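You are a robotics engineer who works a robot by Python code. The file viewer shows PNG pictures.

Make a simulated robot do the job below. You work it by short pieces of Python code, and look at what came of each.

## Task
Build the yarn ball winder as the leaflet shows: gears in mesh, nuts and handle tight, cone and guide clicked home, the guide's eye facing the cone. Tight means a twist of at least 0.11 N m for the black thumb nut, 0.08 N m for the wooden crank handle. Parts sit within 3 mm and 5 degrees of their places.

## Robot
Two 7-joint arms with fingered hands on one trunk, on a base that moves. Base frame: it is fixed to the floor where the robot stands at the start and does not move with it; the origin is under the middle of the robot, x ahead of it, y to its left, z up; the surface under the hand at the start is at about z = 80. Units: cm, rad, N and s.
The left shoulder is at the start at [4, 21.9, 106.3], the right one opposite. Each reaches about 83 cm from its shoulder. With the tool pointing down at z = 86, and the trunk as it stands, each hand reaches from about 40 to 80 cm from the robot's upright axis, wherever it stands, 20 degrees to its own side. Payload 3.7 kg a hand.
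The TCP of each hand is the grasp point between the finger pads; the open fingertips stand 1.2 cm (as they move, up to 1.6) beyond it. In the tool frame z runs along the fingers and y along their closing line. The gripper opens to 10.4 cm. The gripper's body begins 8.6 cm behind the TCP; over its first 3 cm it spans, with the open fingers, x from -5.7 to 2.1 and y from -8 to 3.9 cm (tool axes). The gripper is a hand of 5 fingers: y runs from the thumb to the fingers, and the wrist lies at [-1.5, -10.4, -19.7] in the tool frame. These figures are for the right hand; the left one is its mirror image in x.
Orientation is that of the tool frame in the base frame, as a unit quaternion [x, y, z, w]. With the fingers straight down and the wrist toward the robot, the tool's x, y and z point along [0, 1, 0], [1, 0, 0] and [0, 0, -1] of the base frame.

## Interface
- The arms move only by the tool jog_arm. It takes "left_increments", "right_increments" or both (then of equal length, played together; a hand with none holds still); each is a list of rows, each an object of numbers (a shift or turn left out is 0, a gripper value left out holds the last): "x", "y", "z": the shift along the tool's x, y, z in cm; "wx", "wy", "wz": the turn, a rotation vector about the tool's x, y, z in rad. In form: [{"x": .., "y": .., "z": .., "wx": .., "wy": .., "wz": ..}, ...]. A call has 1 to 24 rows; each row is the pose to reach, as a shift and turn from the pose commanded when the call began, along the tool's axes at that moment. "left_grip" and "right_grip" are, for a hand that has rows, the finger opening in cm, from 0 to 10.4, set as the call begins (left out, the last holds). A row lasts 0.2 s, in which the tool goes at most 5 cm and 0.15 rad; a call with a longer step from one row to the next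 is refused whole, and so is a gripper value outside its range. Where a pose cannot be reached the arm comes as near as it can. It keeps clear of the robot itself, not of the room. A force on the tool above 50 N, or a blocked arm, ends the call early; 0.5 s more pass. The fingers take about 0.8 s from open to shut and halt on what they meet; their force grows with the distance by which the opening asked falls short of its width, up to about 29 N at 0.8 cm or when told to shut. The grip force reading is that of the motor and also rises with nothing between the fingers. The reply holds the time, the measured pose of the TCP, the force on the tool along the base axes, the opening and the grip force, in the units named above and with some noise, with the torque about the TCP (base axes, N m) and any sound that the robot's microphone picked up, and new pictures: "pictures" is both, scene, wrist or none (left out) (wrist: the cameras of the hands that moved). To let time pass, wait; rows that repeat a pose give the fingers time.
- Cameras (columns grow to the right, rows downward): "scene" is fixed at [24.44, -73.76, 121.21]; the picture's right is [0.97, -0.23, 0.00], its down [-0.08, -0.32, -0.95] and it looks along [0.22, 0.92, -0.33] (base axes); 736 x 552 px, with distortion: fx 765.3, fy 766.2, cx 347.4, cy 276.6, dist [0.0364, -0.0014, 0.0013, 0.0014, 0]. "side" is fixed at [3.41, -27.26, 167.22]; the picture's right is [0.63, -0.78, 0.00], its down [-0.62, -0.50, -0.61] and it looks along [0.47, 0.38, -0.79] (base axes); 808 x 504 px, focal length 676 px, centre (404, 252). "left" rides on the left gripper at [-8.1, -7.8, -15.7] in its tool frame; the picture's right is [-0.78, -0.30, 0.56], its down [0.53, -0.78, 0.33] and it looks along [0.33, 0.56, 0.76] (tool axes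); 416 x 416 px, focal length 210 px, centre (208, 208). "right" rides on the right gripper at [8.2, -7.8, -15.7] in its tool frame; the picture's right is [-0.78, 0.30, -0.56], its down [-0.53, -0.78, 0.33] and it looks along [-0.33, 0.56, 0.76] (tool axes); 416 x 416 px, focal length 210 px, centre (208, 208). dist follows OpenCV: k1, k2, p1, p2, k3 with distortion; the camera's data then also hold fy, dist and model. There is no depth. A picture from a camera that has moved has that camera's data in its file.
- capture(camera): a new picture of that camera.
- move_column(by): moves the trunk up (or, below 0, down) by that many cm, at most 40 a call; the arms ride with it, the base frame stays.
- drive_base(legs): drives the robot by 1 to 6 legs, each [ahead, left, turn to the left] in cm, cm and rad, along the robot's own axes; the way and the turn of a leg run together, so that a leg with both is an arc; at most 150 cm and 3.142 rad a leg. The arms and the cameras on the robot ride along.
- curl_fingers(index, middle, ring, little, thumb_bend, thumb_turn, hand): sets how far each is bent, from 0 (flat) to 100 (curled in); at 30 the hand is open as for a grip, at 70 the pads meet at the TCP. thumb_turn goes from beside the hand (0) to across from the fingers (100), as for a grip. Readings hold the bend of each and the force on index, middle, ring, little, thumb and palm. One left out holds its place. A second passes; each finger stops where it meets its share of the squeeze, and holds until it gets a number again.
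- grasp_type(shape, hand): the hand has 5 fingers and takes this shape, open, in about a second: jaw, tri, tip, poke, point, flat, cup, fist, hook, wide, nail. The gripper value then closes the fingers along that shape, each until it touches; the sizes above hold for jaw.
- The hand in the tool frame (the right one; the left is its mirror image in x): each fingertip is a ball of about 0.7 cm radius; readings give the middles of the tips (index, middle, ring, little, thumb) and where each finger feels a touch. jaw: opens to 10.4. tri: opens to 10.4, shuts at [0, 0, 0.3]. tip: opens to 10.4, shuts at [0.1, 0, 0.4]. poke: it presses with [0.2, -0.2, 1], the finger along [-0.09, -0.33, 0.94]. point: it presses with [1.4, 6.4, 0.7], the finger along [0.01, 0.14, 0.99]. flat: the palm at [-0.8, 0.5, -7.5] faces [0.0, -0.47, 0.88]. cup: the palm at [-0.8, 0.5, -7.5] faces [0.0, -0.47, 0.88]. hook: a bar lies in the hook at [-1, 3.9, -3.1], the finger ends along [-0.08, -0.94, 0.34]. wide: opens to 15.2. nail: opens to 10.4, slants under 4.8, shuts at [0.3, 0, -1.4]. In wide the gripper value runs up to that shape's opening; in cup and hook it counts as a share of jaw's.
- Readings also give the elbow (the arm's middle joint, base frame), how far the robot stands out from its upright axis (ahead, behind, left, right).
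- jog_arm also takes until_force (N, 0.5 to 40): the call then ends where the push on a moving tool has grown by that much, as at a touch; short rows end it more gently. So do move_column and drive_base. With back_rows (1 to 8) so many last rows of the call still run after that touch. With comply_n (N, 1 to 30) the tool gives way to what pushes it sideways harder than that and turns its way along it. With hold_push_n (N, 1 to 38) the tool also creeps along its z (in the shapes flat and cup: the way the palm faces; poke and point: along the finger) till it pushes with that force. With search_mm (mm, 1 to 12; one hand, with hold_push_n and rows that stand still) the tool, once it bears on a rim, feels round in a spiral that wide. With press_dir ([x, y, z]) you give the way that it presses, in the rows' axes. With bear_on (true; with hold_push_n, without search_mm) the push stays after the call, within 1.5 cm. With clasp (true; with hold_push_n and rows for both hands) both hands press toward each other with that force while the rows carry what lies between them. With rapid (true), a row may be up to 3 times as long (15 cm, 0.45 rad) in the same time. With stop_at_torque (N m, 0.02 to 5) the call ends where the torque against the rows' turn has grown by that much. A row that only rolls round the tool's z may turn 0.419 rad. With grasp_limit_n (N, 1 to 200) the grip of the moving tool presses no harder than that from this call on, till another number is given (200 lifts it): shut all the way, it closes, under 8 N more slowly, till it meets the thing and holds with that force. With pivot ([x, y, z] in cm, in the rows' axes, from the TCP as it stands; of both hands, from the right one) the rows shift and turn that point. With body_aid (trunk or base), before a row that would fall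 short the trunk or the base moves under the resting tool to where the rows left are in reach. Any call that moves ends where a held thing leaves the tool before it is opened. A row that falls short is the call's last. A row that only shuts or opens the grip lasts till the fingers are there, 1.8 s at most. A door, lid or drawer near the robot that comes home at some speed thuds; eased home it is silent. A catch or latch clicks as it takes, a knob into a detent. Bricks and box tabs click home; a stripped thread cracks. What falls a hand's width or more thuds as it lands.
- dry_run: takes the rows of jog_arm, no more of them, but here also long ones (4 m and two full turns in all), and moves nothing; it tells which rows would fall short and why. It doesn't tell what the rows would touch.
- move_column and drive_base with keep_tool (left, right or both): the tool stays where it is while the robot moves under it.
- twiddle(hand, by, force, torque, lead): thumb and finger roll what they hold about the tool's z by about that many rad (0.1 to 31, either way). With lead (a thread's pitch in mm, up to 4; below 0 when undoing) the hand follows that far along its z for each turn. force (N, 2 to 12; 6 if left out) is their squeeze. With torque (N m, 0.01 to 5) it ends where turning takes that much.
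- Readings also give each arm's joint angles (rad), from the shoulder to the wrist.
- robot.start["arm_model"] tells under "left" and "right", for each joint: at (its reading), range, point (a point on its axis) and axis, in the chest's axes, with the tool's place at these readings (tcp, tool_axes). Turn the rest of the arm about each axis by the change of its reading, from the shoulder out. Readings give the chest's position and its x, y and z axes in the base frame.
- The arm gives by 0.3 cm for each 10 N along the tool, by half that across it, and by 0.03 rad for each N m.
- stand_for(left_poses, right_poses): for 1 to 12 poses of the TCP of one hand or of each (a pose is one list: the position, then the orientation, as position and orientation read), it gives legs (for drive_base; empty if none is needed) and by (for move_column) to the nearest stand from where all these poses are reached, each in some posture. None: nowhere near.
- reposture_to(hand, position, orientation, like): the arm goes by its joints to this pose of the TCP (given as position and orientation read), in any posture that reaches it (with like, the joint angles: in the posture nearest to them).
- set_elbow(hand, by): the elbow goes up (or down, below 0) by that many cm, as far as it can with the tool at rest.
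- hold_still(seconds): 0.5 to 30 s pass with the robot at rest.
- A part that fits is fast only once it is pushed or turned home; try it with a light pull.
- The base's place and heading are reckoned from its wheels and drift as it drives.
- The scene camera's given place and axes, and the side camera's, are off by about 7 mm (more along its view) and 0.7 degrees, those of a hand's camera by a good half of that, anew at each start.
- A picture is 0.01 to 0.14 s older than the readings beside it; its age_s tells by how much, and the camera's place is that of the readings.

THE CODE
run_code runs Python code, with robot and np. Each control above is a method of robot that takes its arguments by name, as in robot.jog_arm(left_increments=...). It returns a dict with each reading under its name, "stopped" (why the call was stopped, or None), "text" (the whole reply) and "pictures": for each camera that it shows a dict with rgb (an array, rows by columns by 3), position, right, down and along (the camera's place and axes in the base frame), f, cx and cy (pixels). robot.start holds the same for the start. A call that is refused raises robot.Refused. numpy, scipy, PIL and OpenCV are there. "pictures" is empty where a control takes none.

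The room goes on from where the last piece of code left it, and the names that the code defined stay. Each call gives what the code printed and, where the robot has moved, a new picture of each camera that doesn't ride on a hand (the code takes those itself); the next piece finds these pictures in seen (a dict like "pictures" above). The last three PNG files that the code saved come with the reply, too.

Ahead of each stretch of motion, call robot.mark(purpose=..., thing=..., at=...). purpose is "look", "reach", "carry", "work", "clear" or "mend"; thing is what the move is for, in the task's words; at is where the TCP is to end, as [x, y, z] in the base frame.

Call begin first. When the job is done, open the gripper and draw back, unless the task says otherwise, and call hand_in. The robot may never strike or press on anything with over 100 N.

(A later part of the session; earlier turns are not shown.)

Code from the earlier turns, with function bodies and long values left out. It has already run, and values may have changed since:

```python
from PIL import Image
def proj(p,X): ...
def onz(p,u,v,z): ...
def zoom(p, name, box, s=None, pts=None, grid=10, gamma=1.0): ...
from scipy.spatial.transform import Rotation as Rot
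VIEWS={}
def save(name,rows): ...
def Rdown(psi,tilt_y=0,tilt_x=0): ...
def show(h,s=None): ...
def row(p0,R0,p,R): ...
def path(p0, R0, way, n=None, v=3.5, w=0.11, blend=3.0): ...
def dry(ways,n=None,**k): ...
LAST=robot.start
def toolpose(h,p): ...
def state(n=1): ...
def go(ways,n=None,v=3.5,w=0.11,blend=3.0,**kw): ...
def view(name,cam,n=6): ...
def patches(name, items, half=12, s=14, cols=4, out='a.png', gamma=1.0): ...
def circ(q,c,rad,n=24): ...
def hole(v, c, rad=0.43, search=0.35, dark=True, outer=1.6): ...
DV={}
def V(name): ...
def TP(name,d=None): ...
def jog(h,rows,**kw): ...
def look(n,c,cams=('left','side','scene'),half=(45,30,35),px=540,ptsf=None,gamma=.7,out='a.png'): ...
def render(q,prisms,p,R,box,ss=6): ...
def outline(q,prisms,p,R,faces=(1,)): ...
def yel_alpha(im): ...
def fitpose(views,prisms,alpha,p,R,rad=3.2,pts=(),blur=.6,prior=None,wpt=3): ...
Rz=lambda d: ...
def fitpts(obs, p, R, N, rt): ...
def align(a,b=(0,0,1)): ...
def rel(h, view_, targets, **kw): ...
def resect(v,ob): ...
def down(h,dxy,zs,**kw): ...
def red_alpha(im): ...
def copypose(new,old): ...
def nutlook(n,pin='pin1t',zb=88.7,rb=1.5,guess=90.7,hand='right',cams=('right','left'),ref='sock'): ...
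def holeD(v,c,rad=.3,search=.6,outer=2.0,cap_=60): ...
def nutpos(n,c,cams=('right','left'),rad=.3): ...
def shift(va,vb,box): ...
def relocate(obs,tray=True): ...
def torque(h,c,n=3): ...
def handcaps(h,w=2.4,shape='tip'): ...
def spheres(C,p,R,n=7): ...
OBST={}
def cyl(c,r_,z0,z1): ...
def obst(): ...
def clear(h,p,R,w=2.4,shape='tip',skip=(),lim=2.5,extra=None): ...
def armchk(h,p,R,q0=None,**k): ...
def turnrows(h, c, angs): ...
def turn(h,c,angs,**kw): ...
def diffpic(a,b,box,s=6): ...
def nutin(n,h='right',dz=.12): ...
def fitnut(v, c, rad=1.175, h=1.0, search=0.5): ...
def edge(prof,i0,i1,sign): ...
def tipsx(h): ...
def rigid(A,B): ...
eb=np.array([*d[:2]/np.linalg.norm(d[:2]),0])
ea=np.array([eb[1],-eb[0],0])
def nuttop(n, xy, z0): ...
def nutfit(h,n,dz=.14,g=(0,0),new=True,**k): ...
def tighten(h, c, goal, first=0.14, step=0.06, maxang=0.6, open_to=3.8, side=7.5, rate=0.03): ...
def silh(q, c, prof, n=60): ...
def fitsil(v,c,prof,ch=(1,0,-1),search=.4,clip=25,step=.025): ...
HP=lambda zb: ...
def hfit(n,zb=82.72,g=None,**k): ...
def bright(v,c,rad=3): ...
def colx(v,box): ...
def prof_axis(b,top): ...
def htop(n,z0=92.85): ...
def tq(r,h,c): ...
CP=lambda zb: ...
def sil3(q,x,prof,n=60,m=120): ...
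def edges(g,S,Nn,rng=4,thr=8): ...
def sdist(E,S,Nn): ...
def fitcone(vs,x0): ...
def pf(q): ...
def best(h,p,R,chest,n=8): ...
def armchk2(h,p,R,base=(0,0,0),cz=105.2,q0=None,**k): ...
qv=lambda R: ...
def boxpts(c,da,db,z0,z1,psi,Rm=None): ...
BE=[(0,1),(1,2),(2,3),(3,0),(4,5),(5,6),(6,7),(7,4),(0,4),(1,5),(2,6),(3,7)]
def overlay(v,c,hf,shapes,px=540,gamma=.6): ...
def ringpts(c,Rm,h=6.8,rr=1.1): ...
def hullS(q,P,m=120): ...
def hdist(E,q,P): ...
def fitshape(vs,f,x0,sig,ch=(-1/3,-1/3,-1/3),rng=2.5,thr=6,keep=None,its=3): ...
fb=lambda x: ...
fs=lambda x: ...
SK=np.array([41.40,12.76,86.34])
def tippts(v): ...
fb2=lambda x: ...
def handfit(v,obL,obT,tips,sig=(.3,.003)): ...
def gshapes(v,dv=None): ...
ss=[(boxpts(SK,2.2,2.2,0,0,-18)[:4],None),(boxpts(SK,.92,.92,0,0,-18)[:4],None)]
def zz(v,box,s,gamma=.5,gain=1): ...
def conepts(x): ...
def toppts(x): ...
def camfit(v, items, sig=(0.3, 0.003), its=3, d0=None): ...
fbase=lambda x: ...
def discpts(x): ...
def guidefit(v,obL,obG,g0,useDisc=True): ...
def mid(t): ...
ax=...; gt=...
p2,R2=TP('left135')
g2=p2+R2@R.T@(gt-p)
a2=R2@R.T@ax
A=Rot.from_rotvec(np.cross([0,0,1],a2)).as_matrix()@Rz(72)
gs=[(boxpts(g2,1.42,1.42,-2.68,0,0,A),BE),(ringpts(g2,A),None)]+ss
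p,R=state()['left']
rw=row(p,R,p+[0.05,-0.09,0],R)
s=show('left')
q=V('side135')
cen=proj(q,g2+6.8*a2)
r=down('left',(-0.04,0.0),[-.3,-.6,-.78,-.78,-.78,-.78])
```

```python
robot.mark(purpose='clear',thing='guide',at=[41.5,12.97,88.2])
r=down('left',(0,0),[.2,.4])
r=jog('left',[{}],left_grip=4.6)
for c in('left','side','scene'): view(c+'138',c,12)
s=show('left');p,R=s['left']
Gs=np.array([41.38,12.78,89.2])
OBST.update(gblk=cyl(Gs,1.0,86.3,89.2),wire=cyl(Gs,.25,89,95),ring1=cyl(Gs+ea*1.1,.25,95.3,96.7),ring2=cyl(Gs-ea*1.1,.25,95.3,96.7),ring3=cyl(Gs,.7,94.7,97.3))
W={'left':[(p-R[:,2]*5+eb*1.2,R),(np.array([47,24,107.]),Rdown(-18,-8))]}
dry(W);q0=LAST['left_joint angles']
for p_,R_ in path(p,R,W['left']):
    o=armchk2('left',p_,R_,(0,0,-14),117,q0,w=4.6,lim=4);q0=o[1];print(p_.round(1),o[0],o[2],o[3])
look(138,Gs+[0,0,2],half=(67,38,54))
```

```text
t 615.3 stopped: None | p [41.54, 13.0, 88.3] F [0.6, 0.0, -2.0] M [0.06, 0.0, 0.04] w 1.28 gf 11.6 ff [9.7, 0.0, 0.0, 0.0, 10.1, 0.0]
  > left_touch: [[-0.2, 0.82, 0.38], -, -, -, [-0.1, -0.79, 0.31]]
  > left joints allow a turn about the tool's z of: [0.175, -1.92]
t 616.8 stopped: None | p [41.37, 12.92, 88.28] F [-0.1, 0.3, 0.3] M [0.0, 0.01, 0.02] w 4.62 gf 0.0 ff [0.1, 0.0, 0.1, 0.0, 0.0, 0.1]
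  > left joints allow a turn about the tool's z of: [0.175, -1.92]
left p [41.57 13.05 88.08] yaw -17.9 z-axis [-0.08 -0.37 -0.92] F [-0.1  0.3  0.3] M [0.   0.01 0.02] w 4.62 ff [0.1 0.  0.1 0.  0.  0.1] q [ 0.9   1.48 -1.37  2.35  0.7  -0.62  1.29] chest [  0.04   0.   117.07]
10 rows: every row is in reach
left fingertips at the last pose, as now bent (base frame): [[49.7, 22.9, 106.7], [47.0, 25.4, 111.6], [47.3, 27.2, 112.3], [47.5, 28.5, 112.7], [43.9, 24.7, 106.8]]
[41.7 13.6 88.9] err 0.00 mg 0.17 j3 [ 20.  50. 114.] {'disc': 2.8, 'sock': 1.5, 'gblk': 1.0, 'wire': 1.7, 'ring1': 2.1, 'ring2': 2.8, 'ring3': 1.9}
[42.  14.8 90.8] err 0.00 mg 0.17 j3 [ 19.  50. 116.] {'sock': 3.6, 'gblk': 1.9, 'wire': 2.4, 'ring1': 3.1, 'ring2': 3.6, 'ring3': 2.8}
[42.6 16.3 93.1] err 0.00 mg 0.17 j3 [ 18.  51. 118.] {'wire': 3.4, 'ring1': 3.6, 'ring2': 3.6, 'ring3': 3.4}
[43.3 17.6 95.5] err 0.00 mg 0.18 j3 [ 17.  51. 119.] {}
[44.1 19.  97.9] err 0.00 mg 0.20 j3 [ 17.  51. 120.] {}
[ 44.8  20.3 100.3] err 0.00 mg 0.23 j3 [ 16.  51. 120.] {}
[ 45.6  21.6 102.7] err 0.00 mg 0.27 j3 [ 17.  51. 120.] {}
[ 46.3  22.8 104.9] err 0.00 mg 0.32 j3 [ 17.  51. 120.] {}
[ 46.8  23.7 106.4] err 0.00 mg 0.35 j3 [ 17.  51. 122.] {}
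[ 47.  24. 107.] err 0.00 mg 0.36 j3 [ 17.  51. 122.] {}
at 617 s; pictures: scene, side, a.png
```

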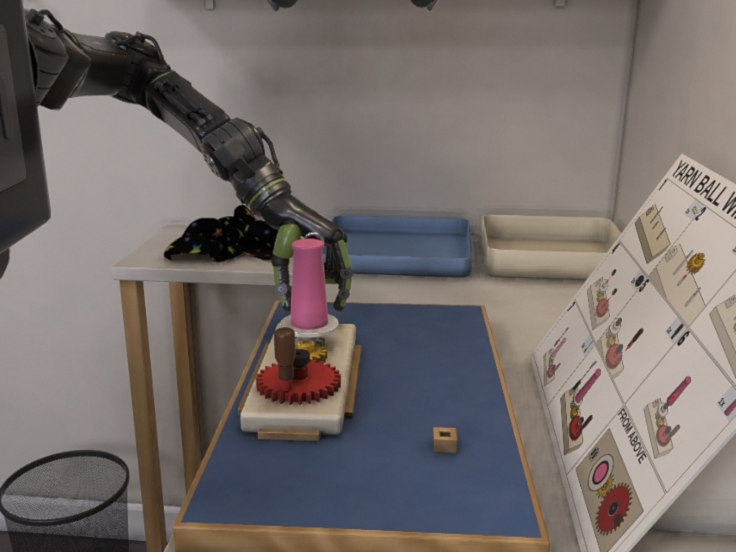

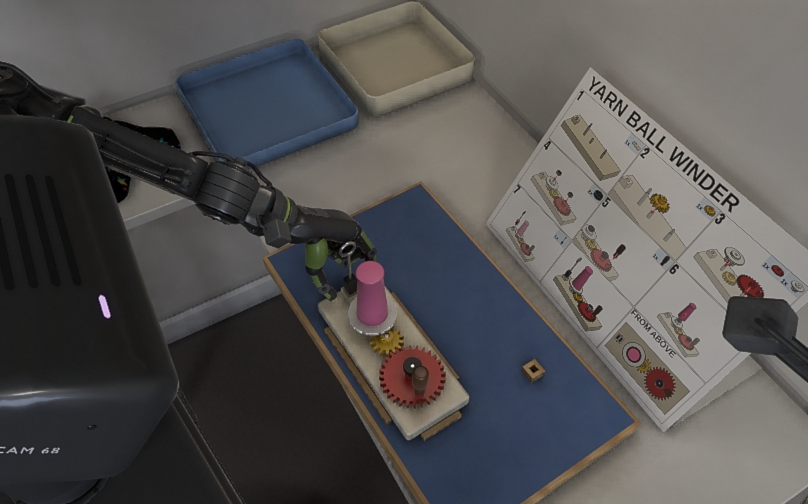

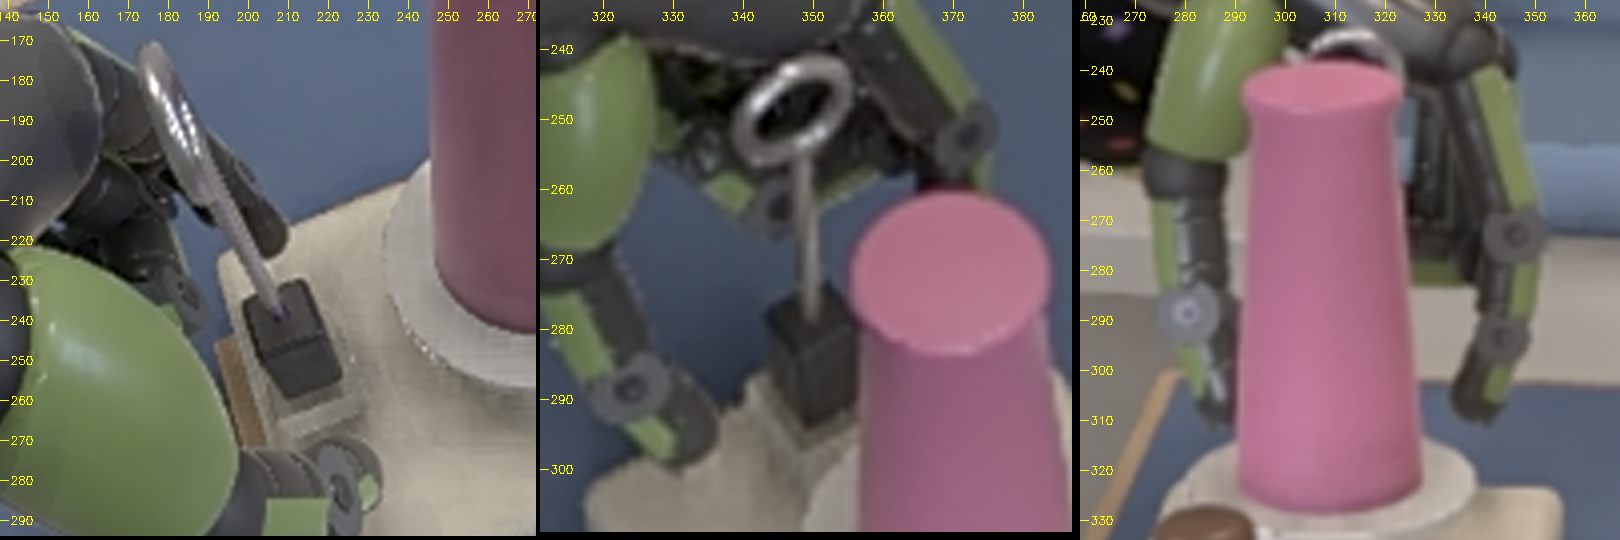

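```python
robot.mark(purpose='clear',thing='guide',at=[47,24,107])
r=go(W,left_grip=6.5)
for c in('left','side','scene','right'): view(c+'139',c,16)
save('a.png',[[zoom(V('left139'),None,(216,110,416,310),4,gamma=.8,grid=20),zoom(V('side139'),None,(290,235,490,435),4,gamma=.8,grid=20)]])
save('b.png',[[zoom(V('scene139'),None,(220,220,420,450),4,gamma=.8,grid=20)]])
```

```text
t 619.3 stopped: None | p [46.98, 23.75, 107.25] F [0.0, 0.5, 0.5] M [0.02, -0.01, 0.04] w 6.54 gf 0.0 ff [0.0, 0.0, 0.0, 0.0, 0.1, 0.0]
  > left joints allow a turn about the tool's z of: [3.316, -2.618]
at 619 s; pictures: scene, side, a.png, b.png
```

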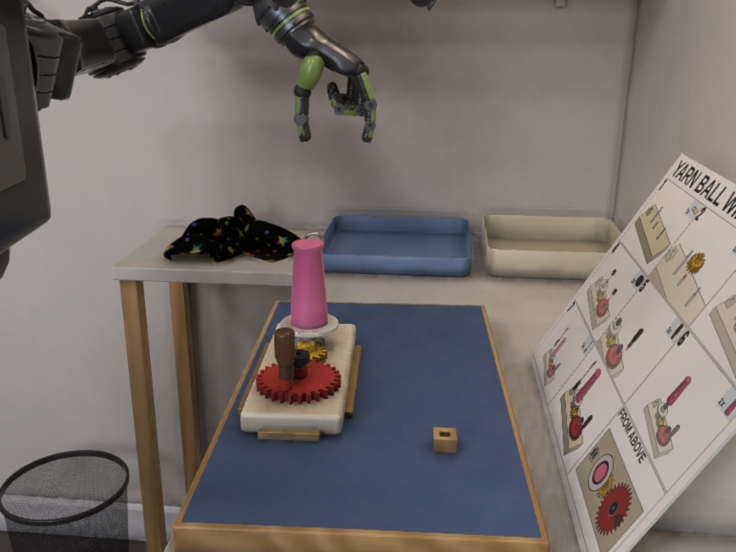

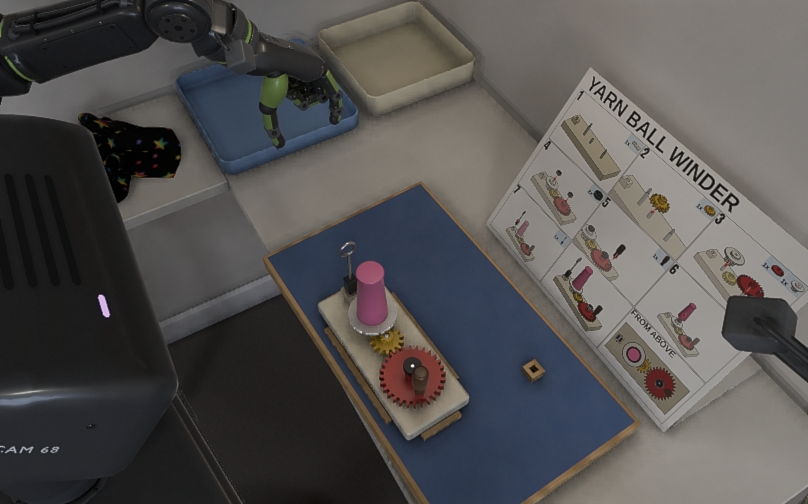

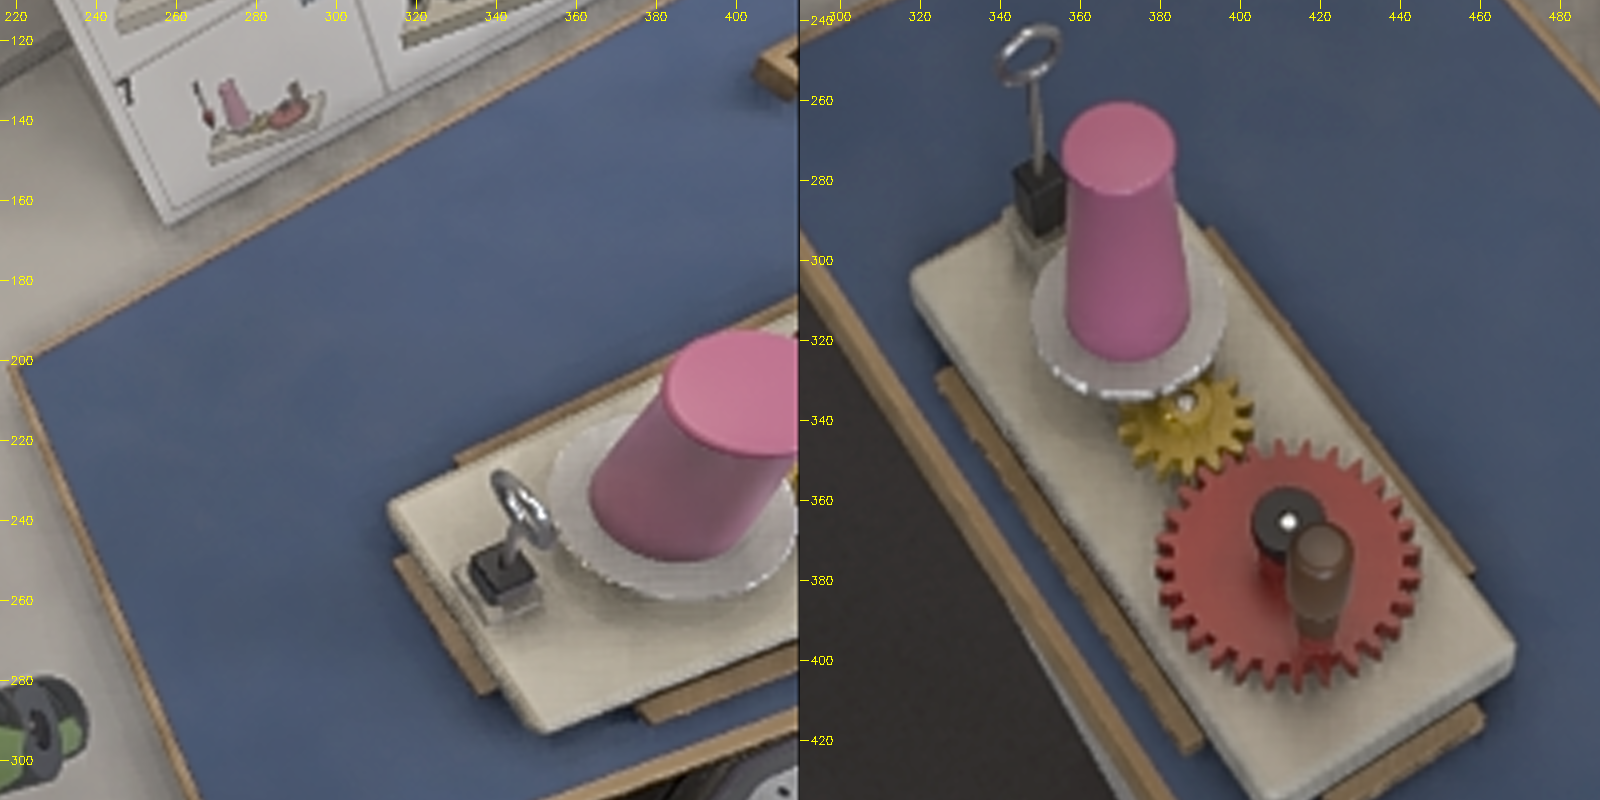

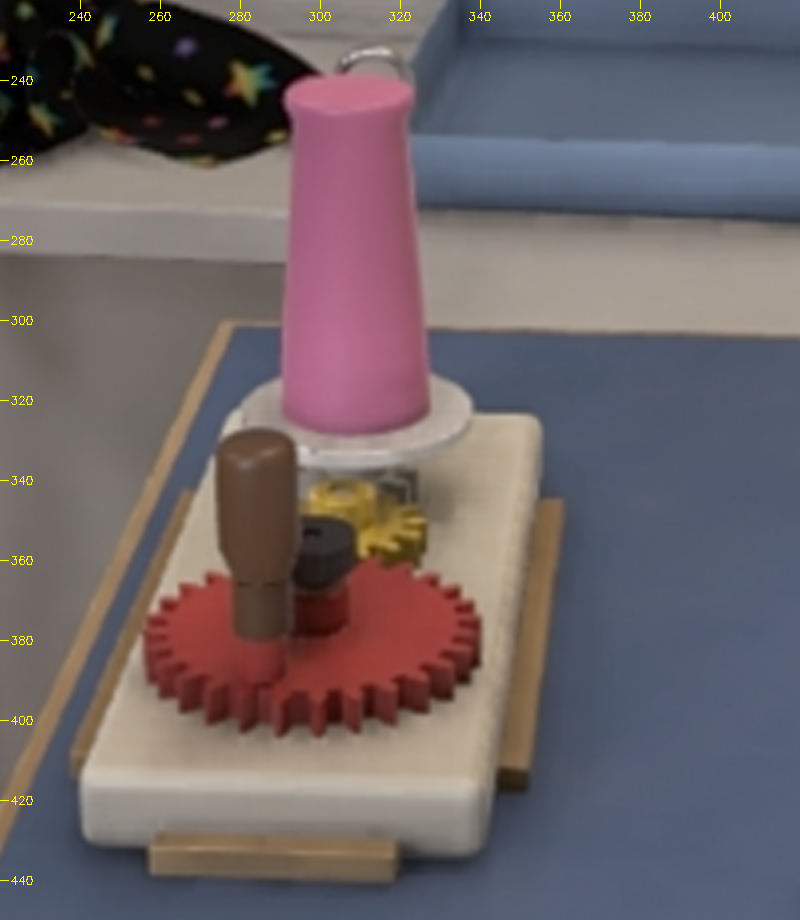

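```python
xc=fitcone(['side128','scene128'],[39.55,7.1,88.1,0,0]);xc=fitcone(['side139','scene139'],[39.55,7.1,88.1,0,0])
for v in('side128','side139'):
    q=V(v);print(v,'n2',onz(q,*hole(v,[36.45,-2.35,88.5],rad=.27,search=.45,dark=False,outer=2.2),88.5));fitshape([v],discpts,[39.55,7.1,3.42],[.4,.4,.1],ch=(-1,0,1),thr=3,rng=3)
xg=fitshape(['side139','left139'],lambda x:boxpts(x[:3],1.46,1.46,-2.68,0,x[3]),[41.45,12.8,89.15,-18],[.3,.3,.3,8])
s0=np.array(Image.open('side0.png').convert('RGB'));print(s0.shape)
a=robot.start['pictures']['side']['rgb'];b=V('side139')['rgb']
save('a.png',[[zoom(a,None,(240,160,680,504),2,grid=40),zoom(b,None,(240,160,680,504),2,grid=40)]])
a=V('scene128')['rgb'];b=V('scene139')['rgb']
save('b.png',[[zoom(a,None,(230,225,370,445),4,grid=20),zoom(b,None,(230,225,370,445),4,grid=20),zoom(np.clip(128+3*(b.astype(int)-a),0,255).astype(np.uint8),None,(230,225,370,445),4,grid=20)]])
```

```text
foot [39.52  7.12 88.09] lean deg [0.63 0.63] rms 0.33 230
foot [39.62  7.25 88.1 ] lean deg [0.65 0.56] rms 0.36 238
side128 n2 [36.46 -2.38 88.5 ]
[39.48  7.09  3.44] med px 0.16 {'side128': 51}
side139 n2 [36.49 -2.24 88.5 ]
[39.57  7.23  3.45] med px 0.13 {'side139': 51}
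[ 41.58  12.92  89.09 -15.3 ] med px 0.24 {'side139': 66, 'left139': 65}
(504, 808, 3)
at 619 s; pictures: a.png, b.png
```

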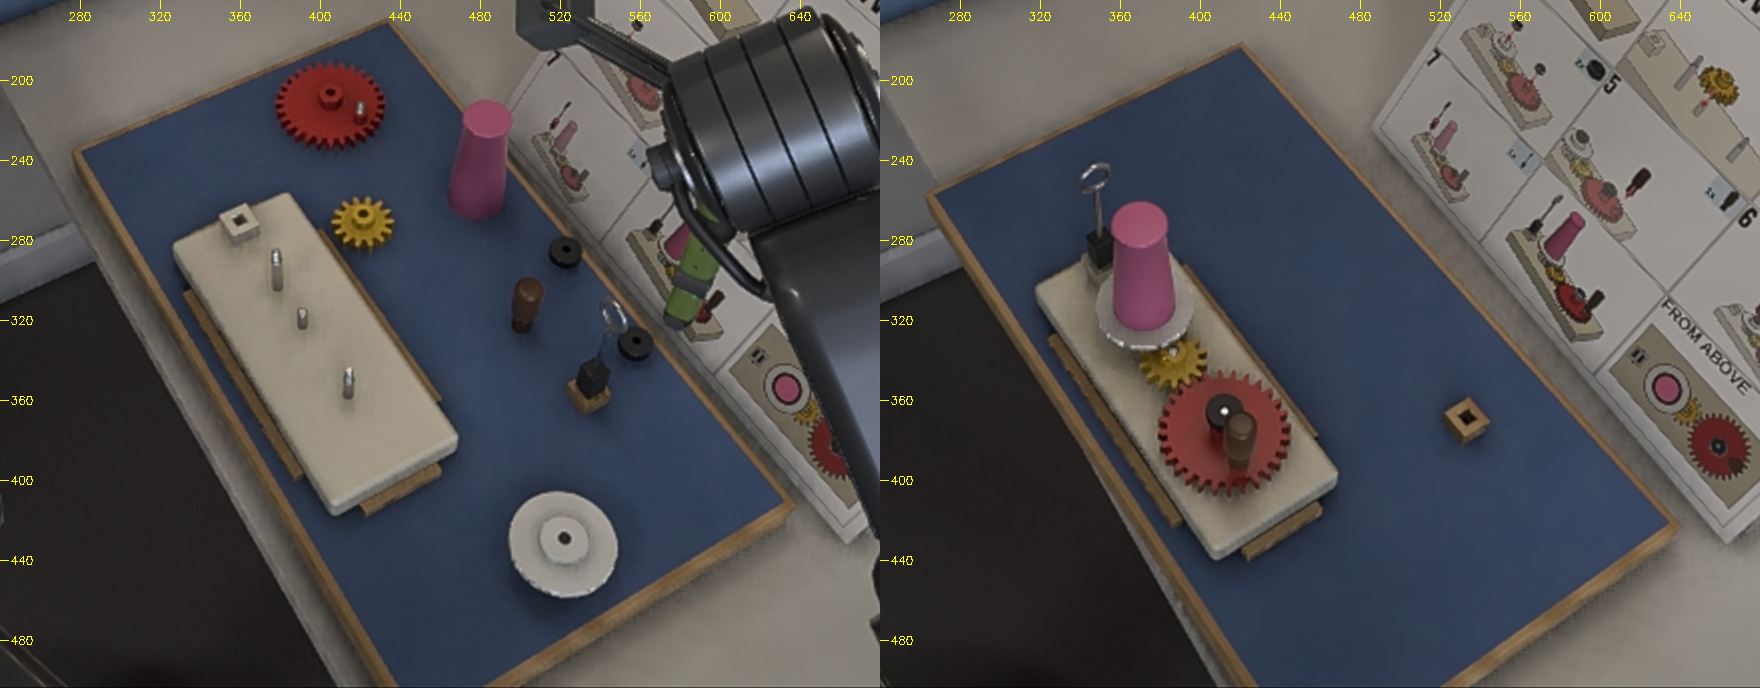

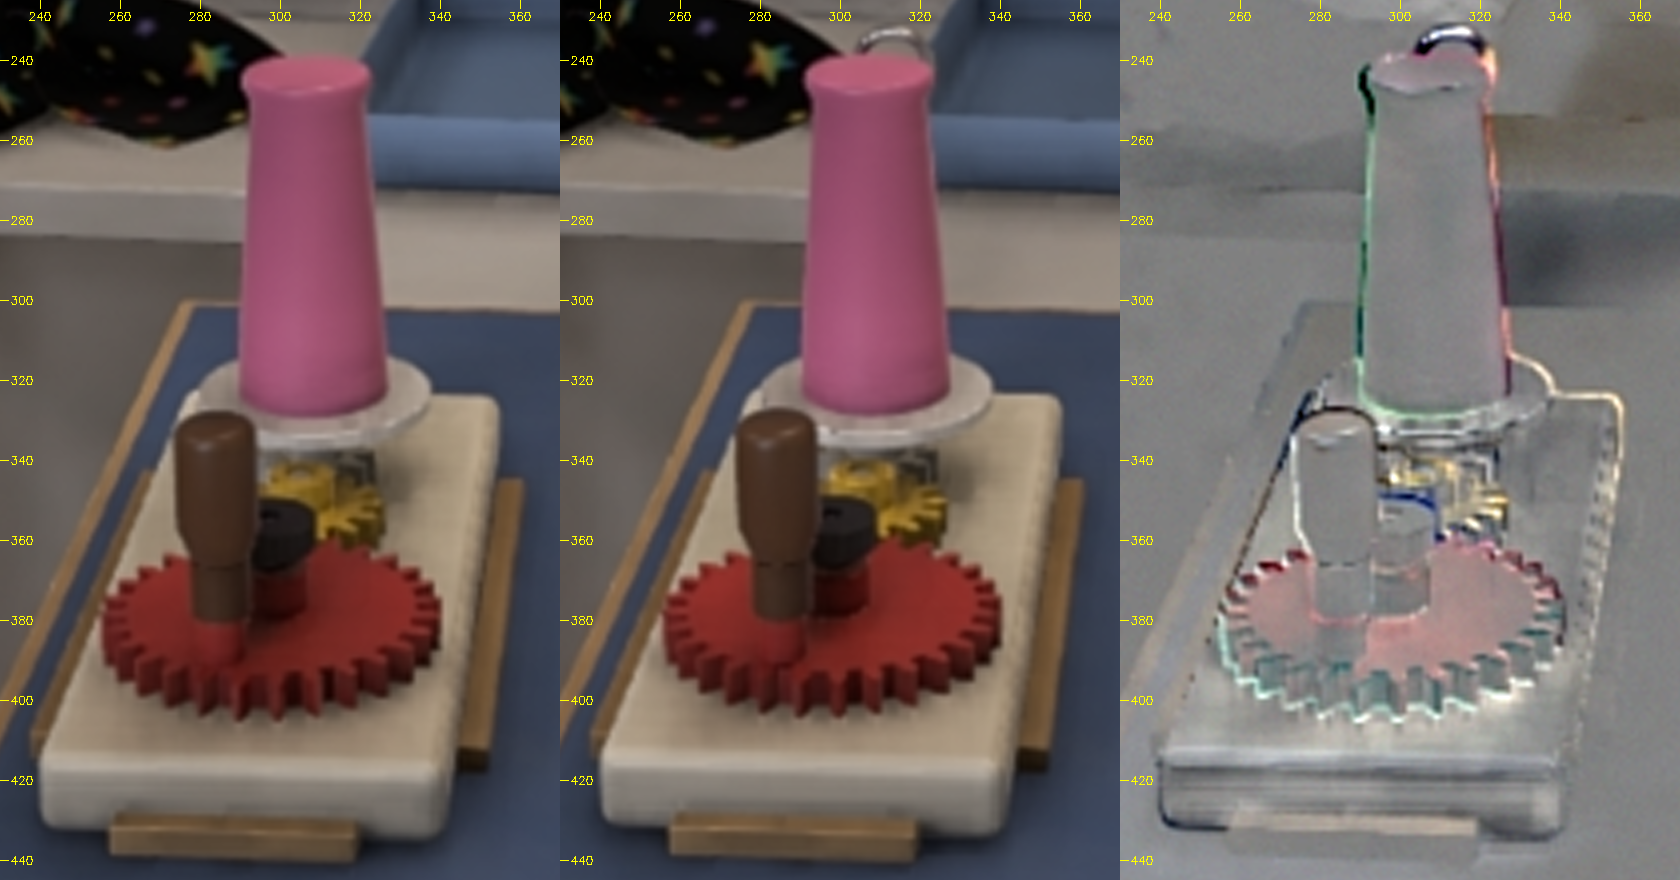

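Request:
hand_in()

```text
Handed in.
```

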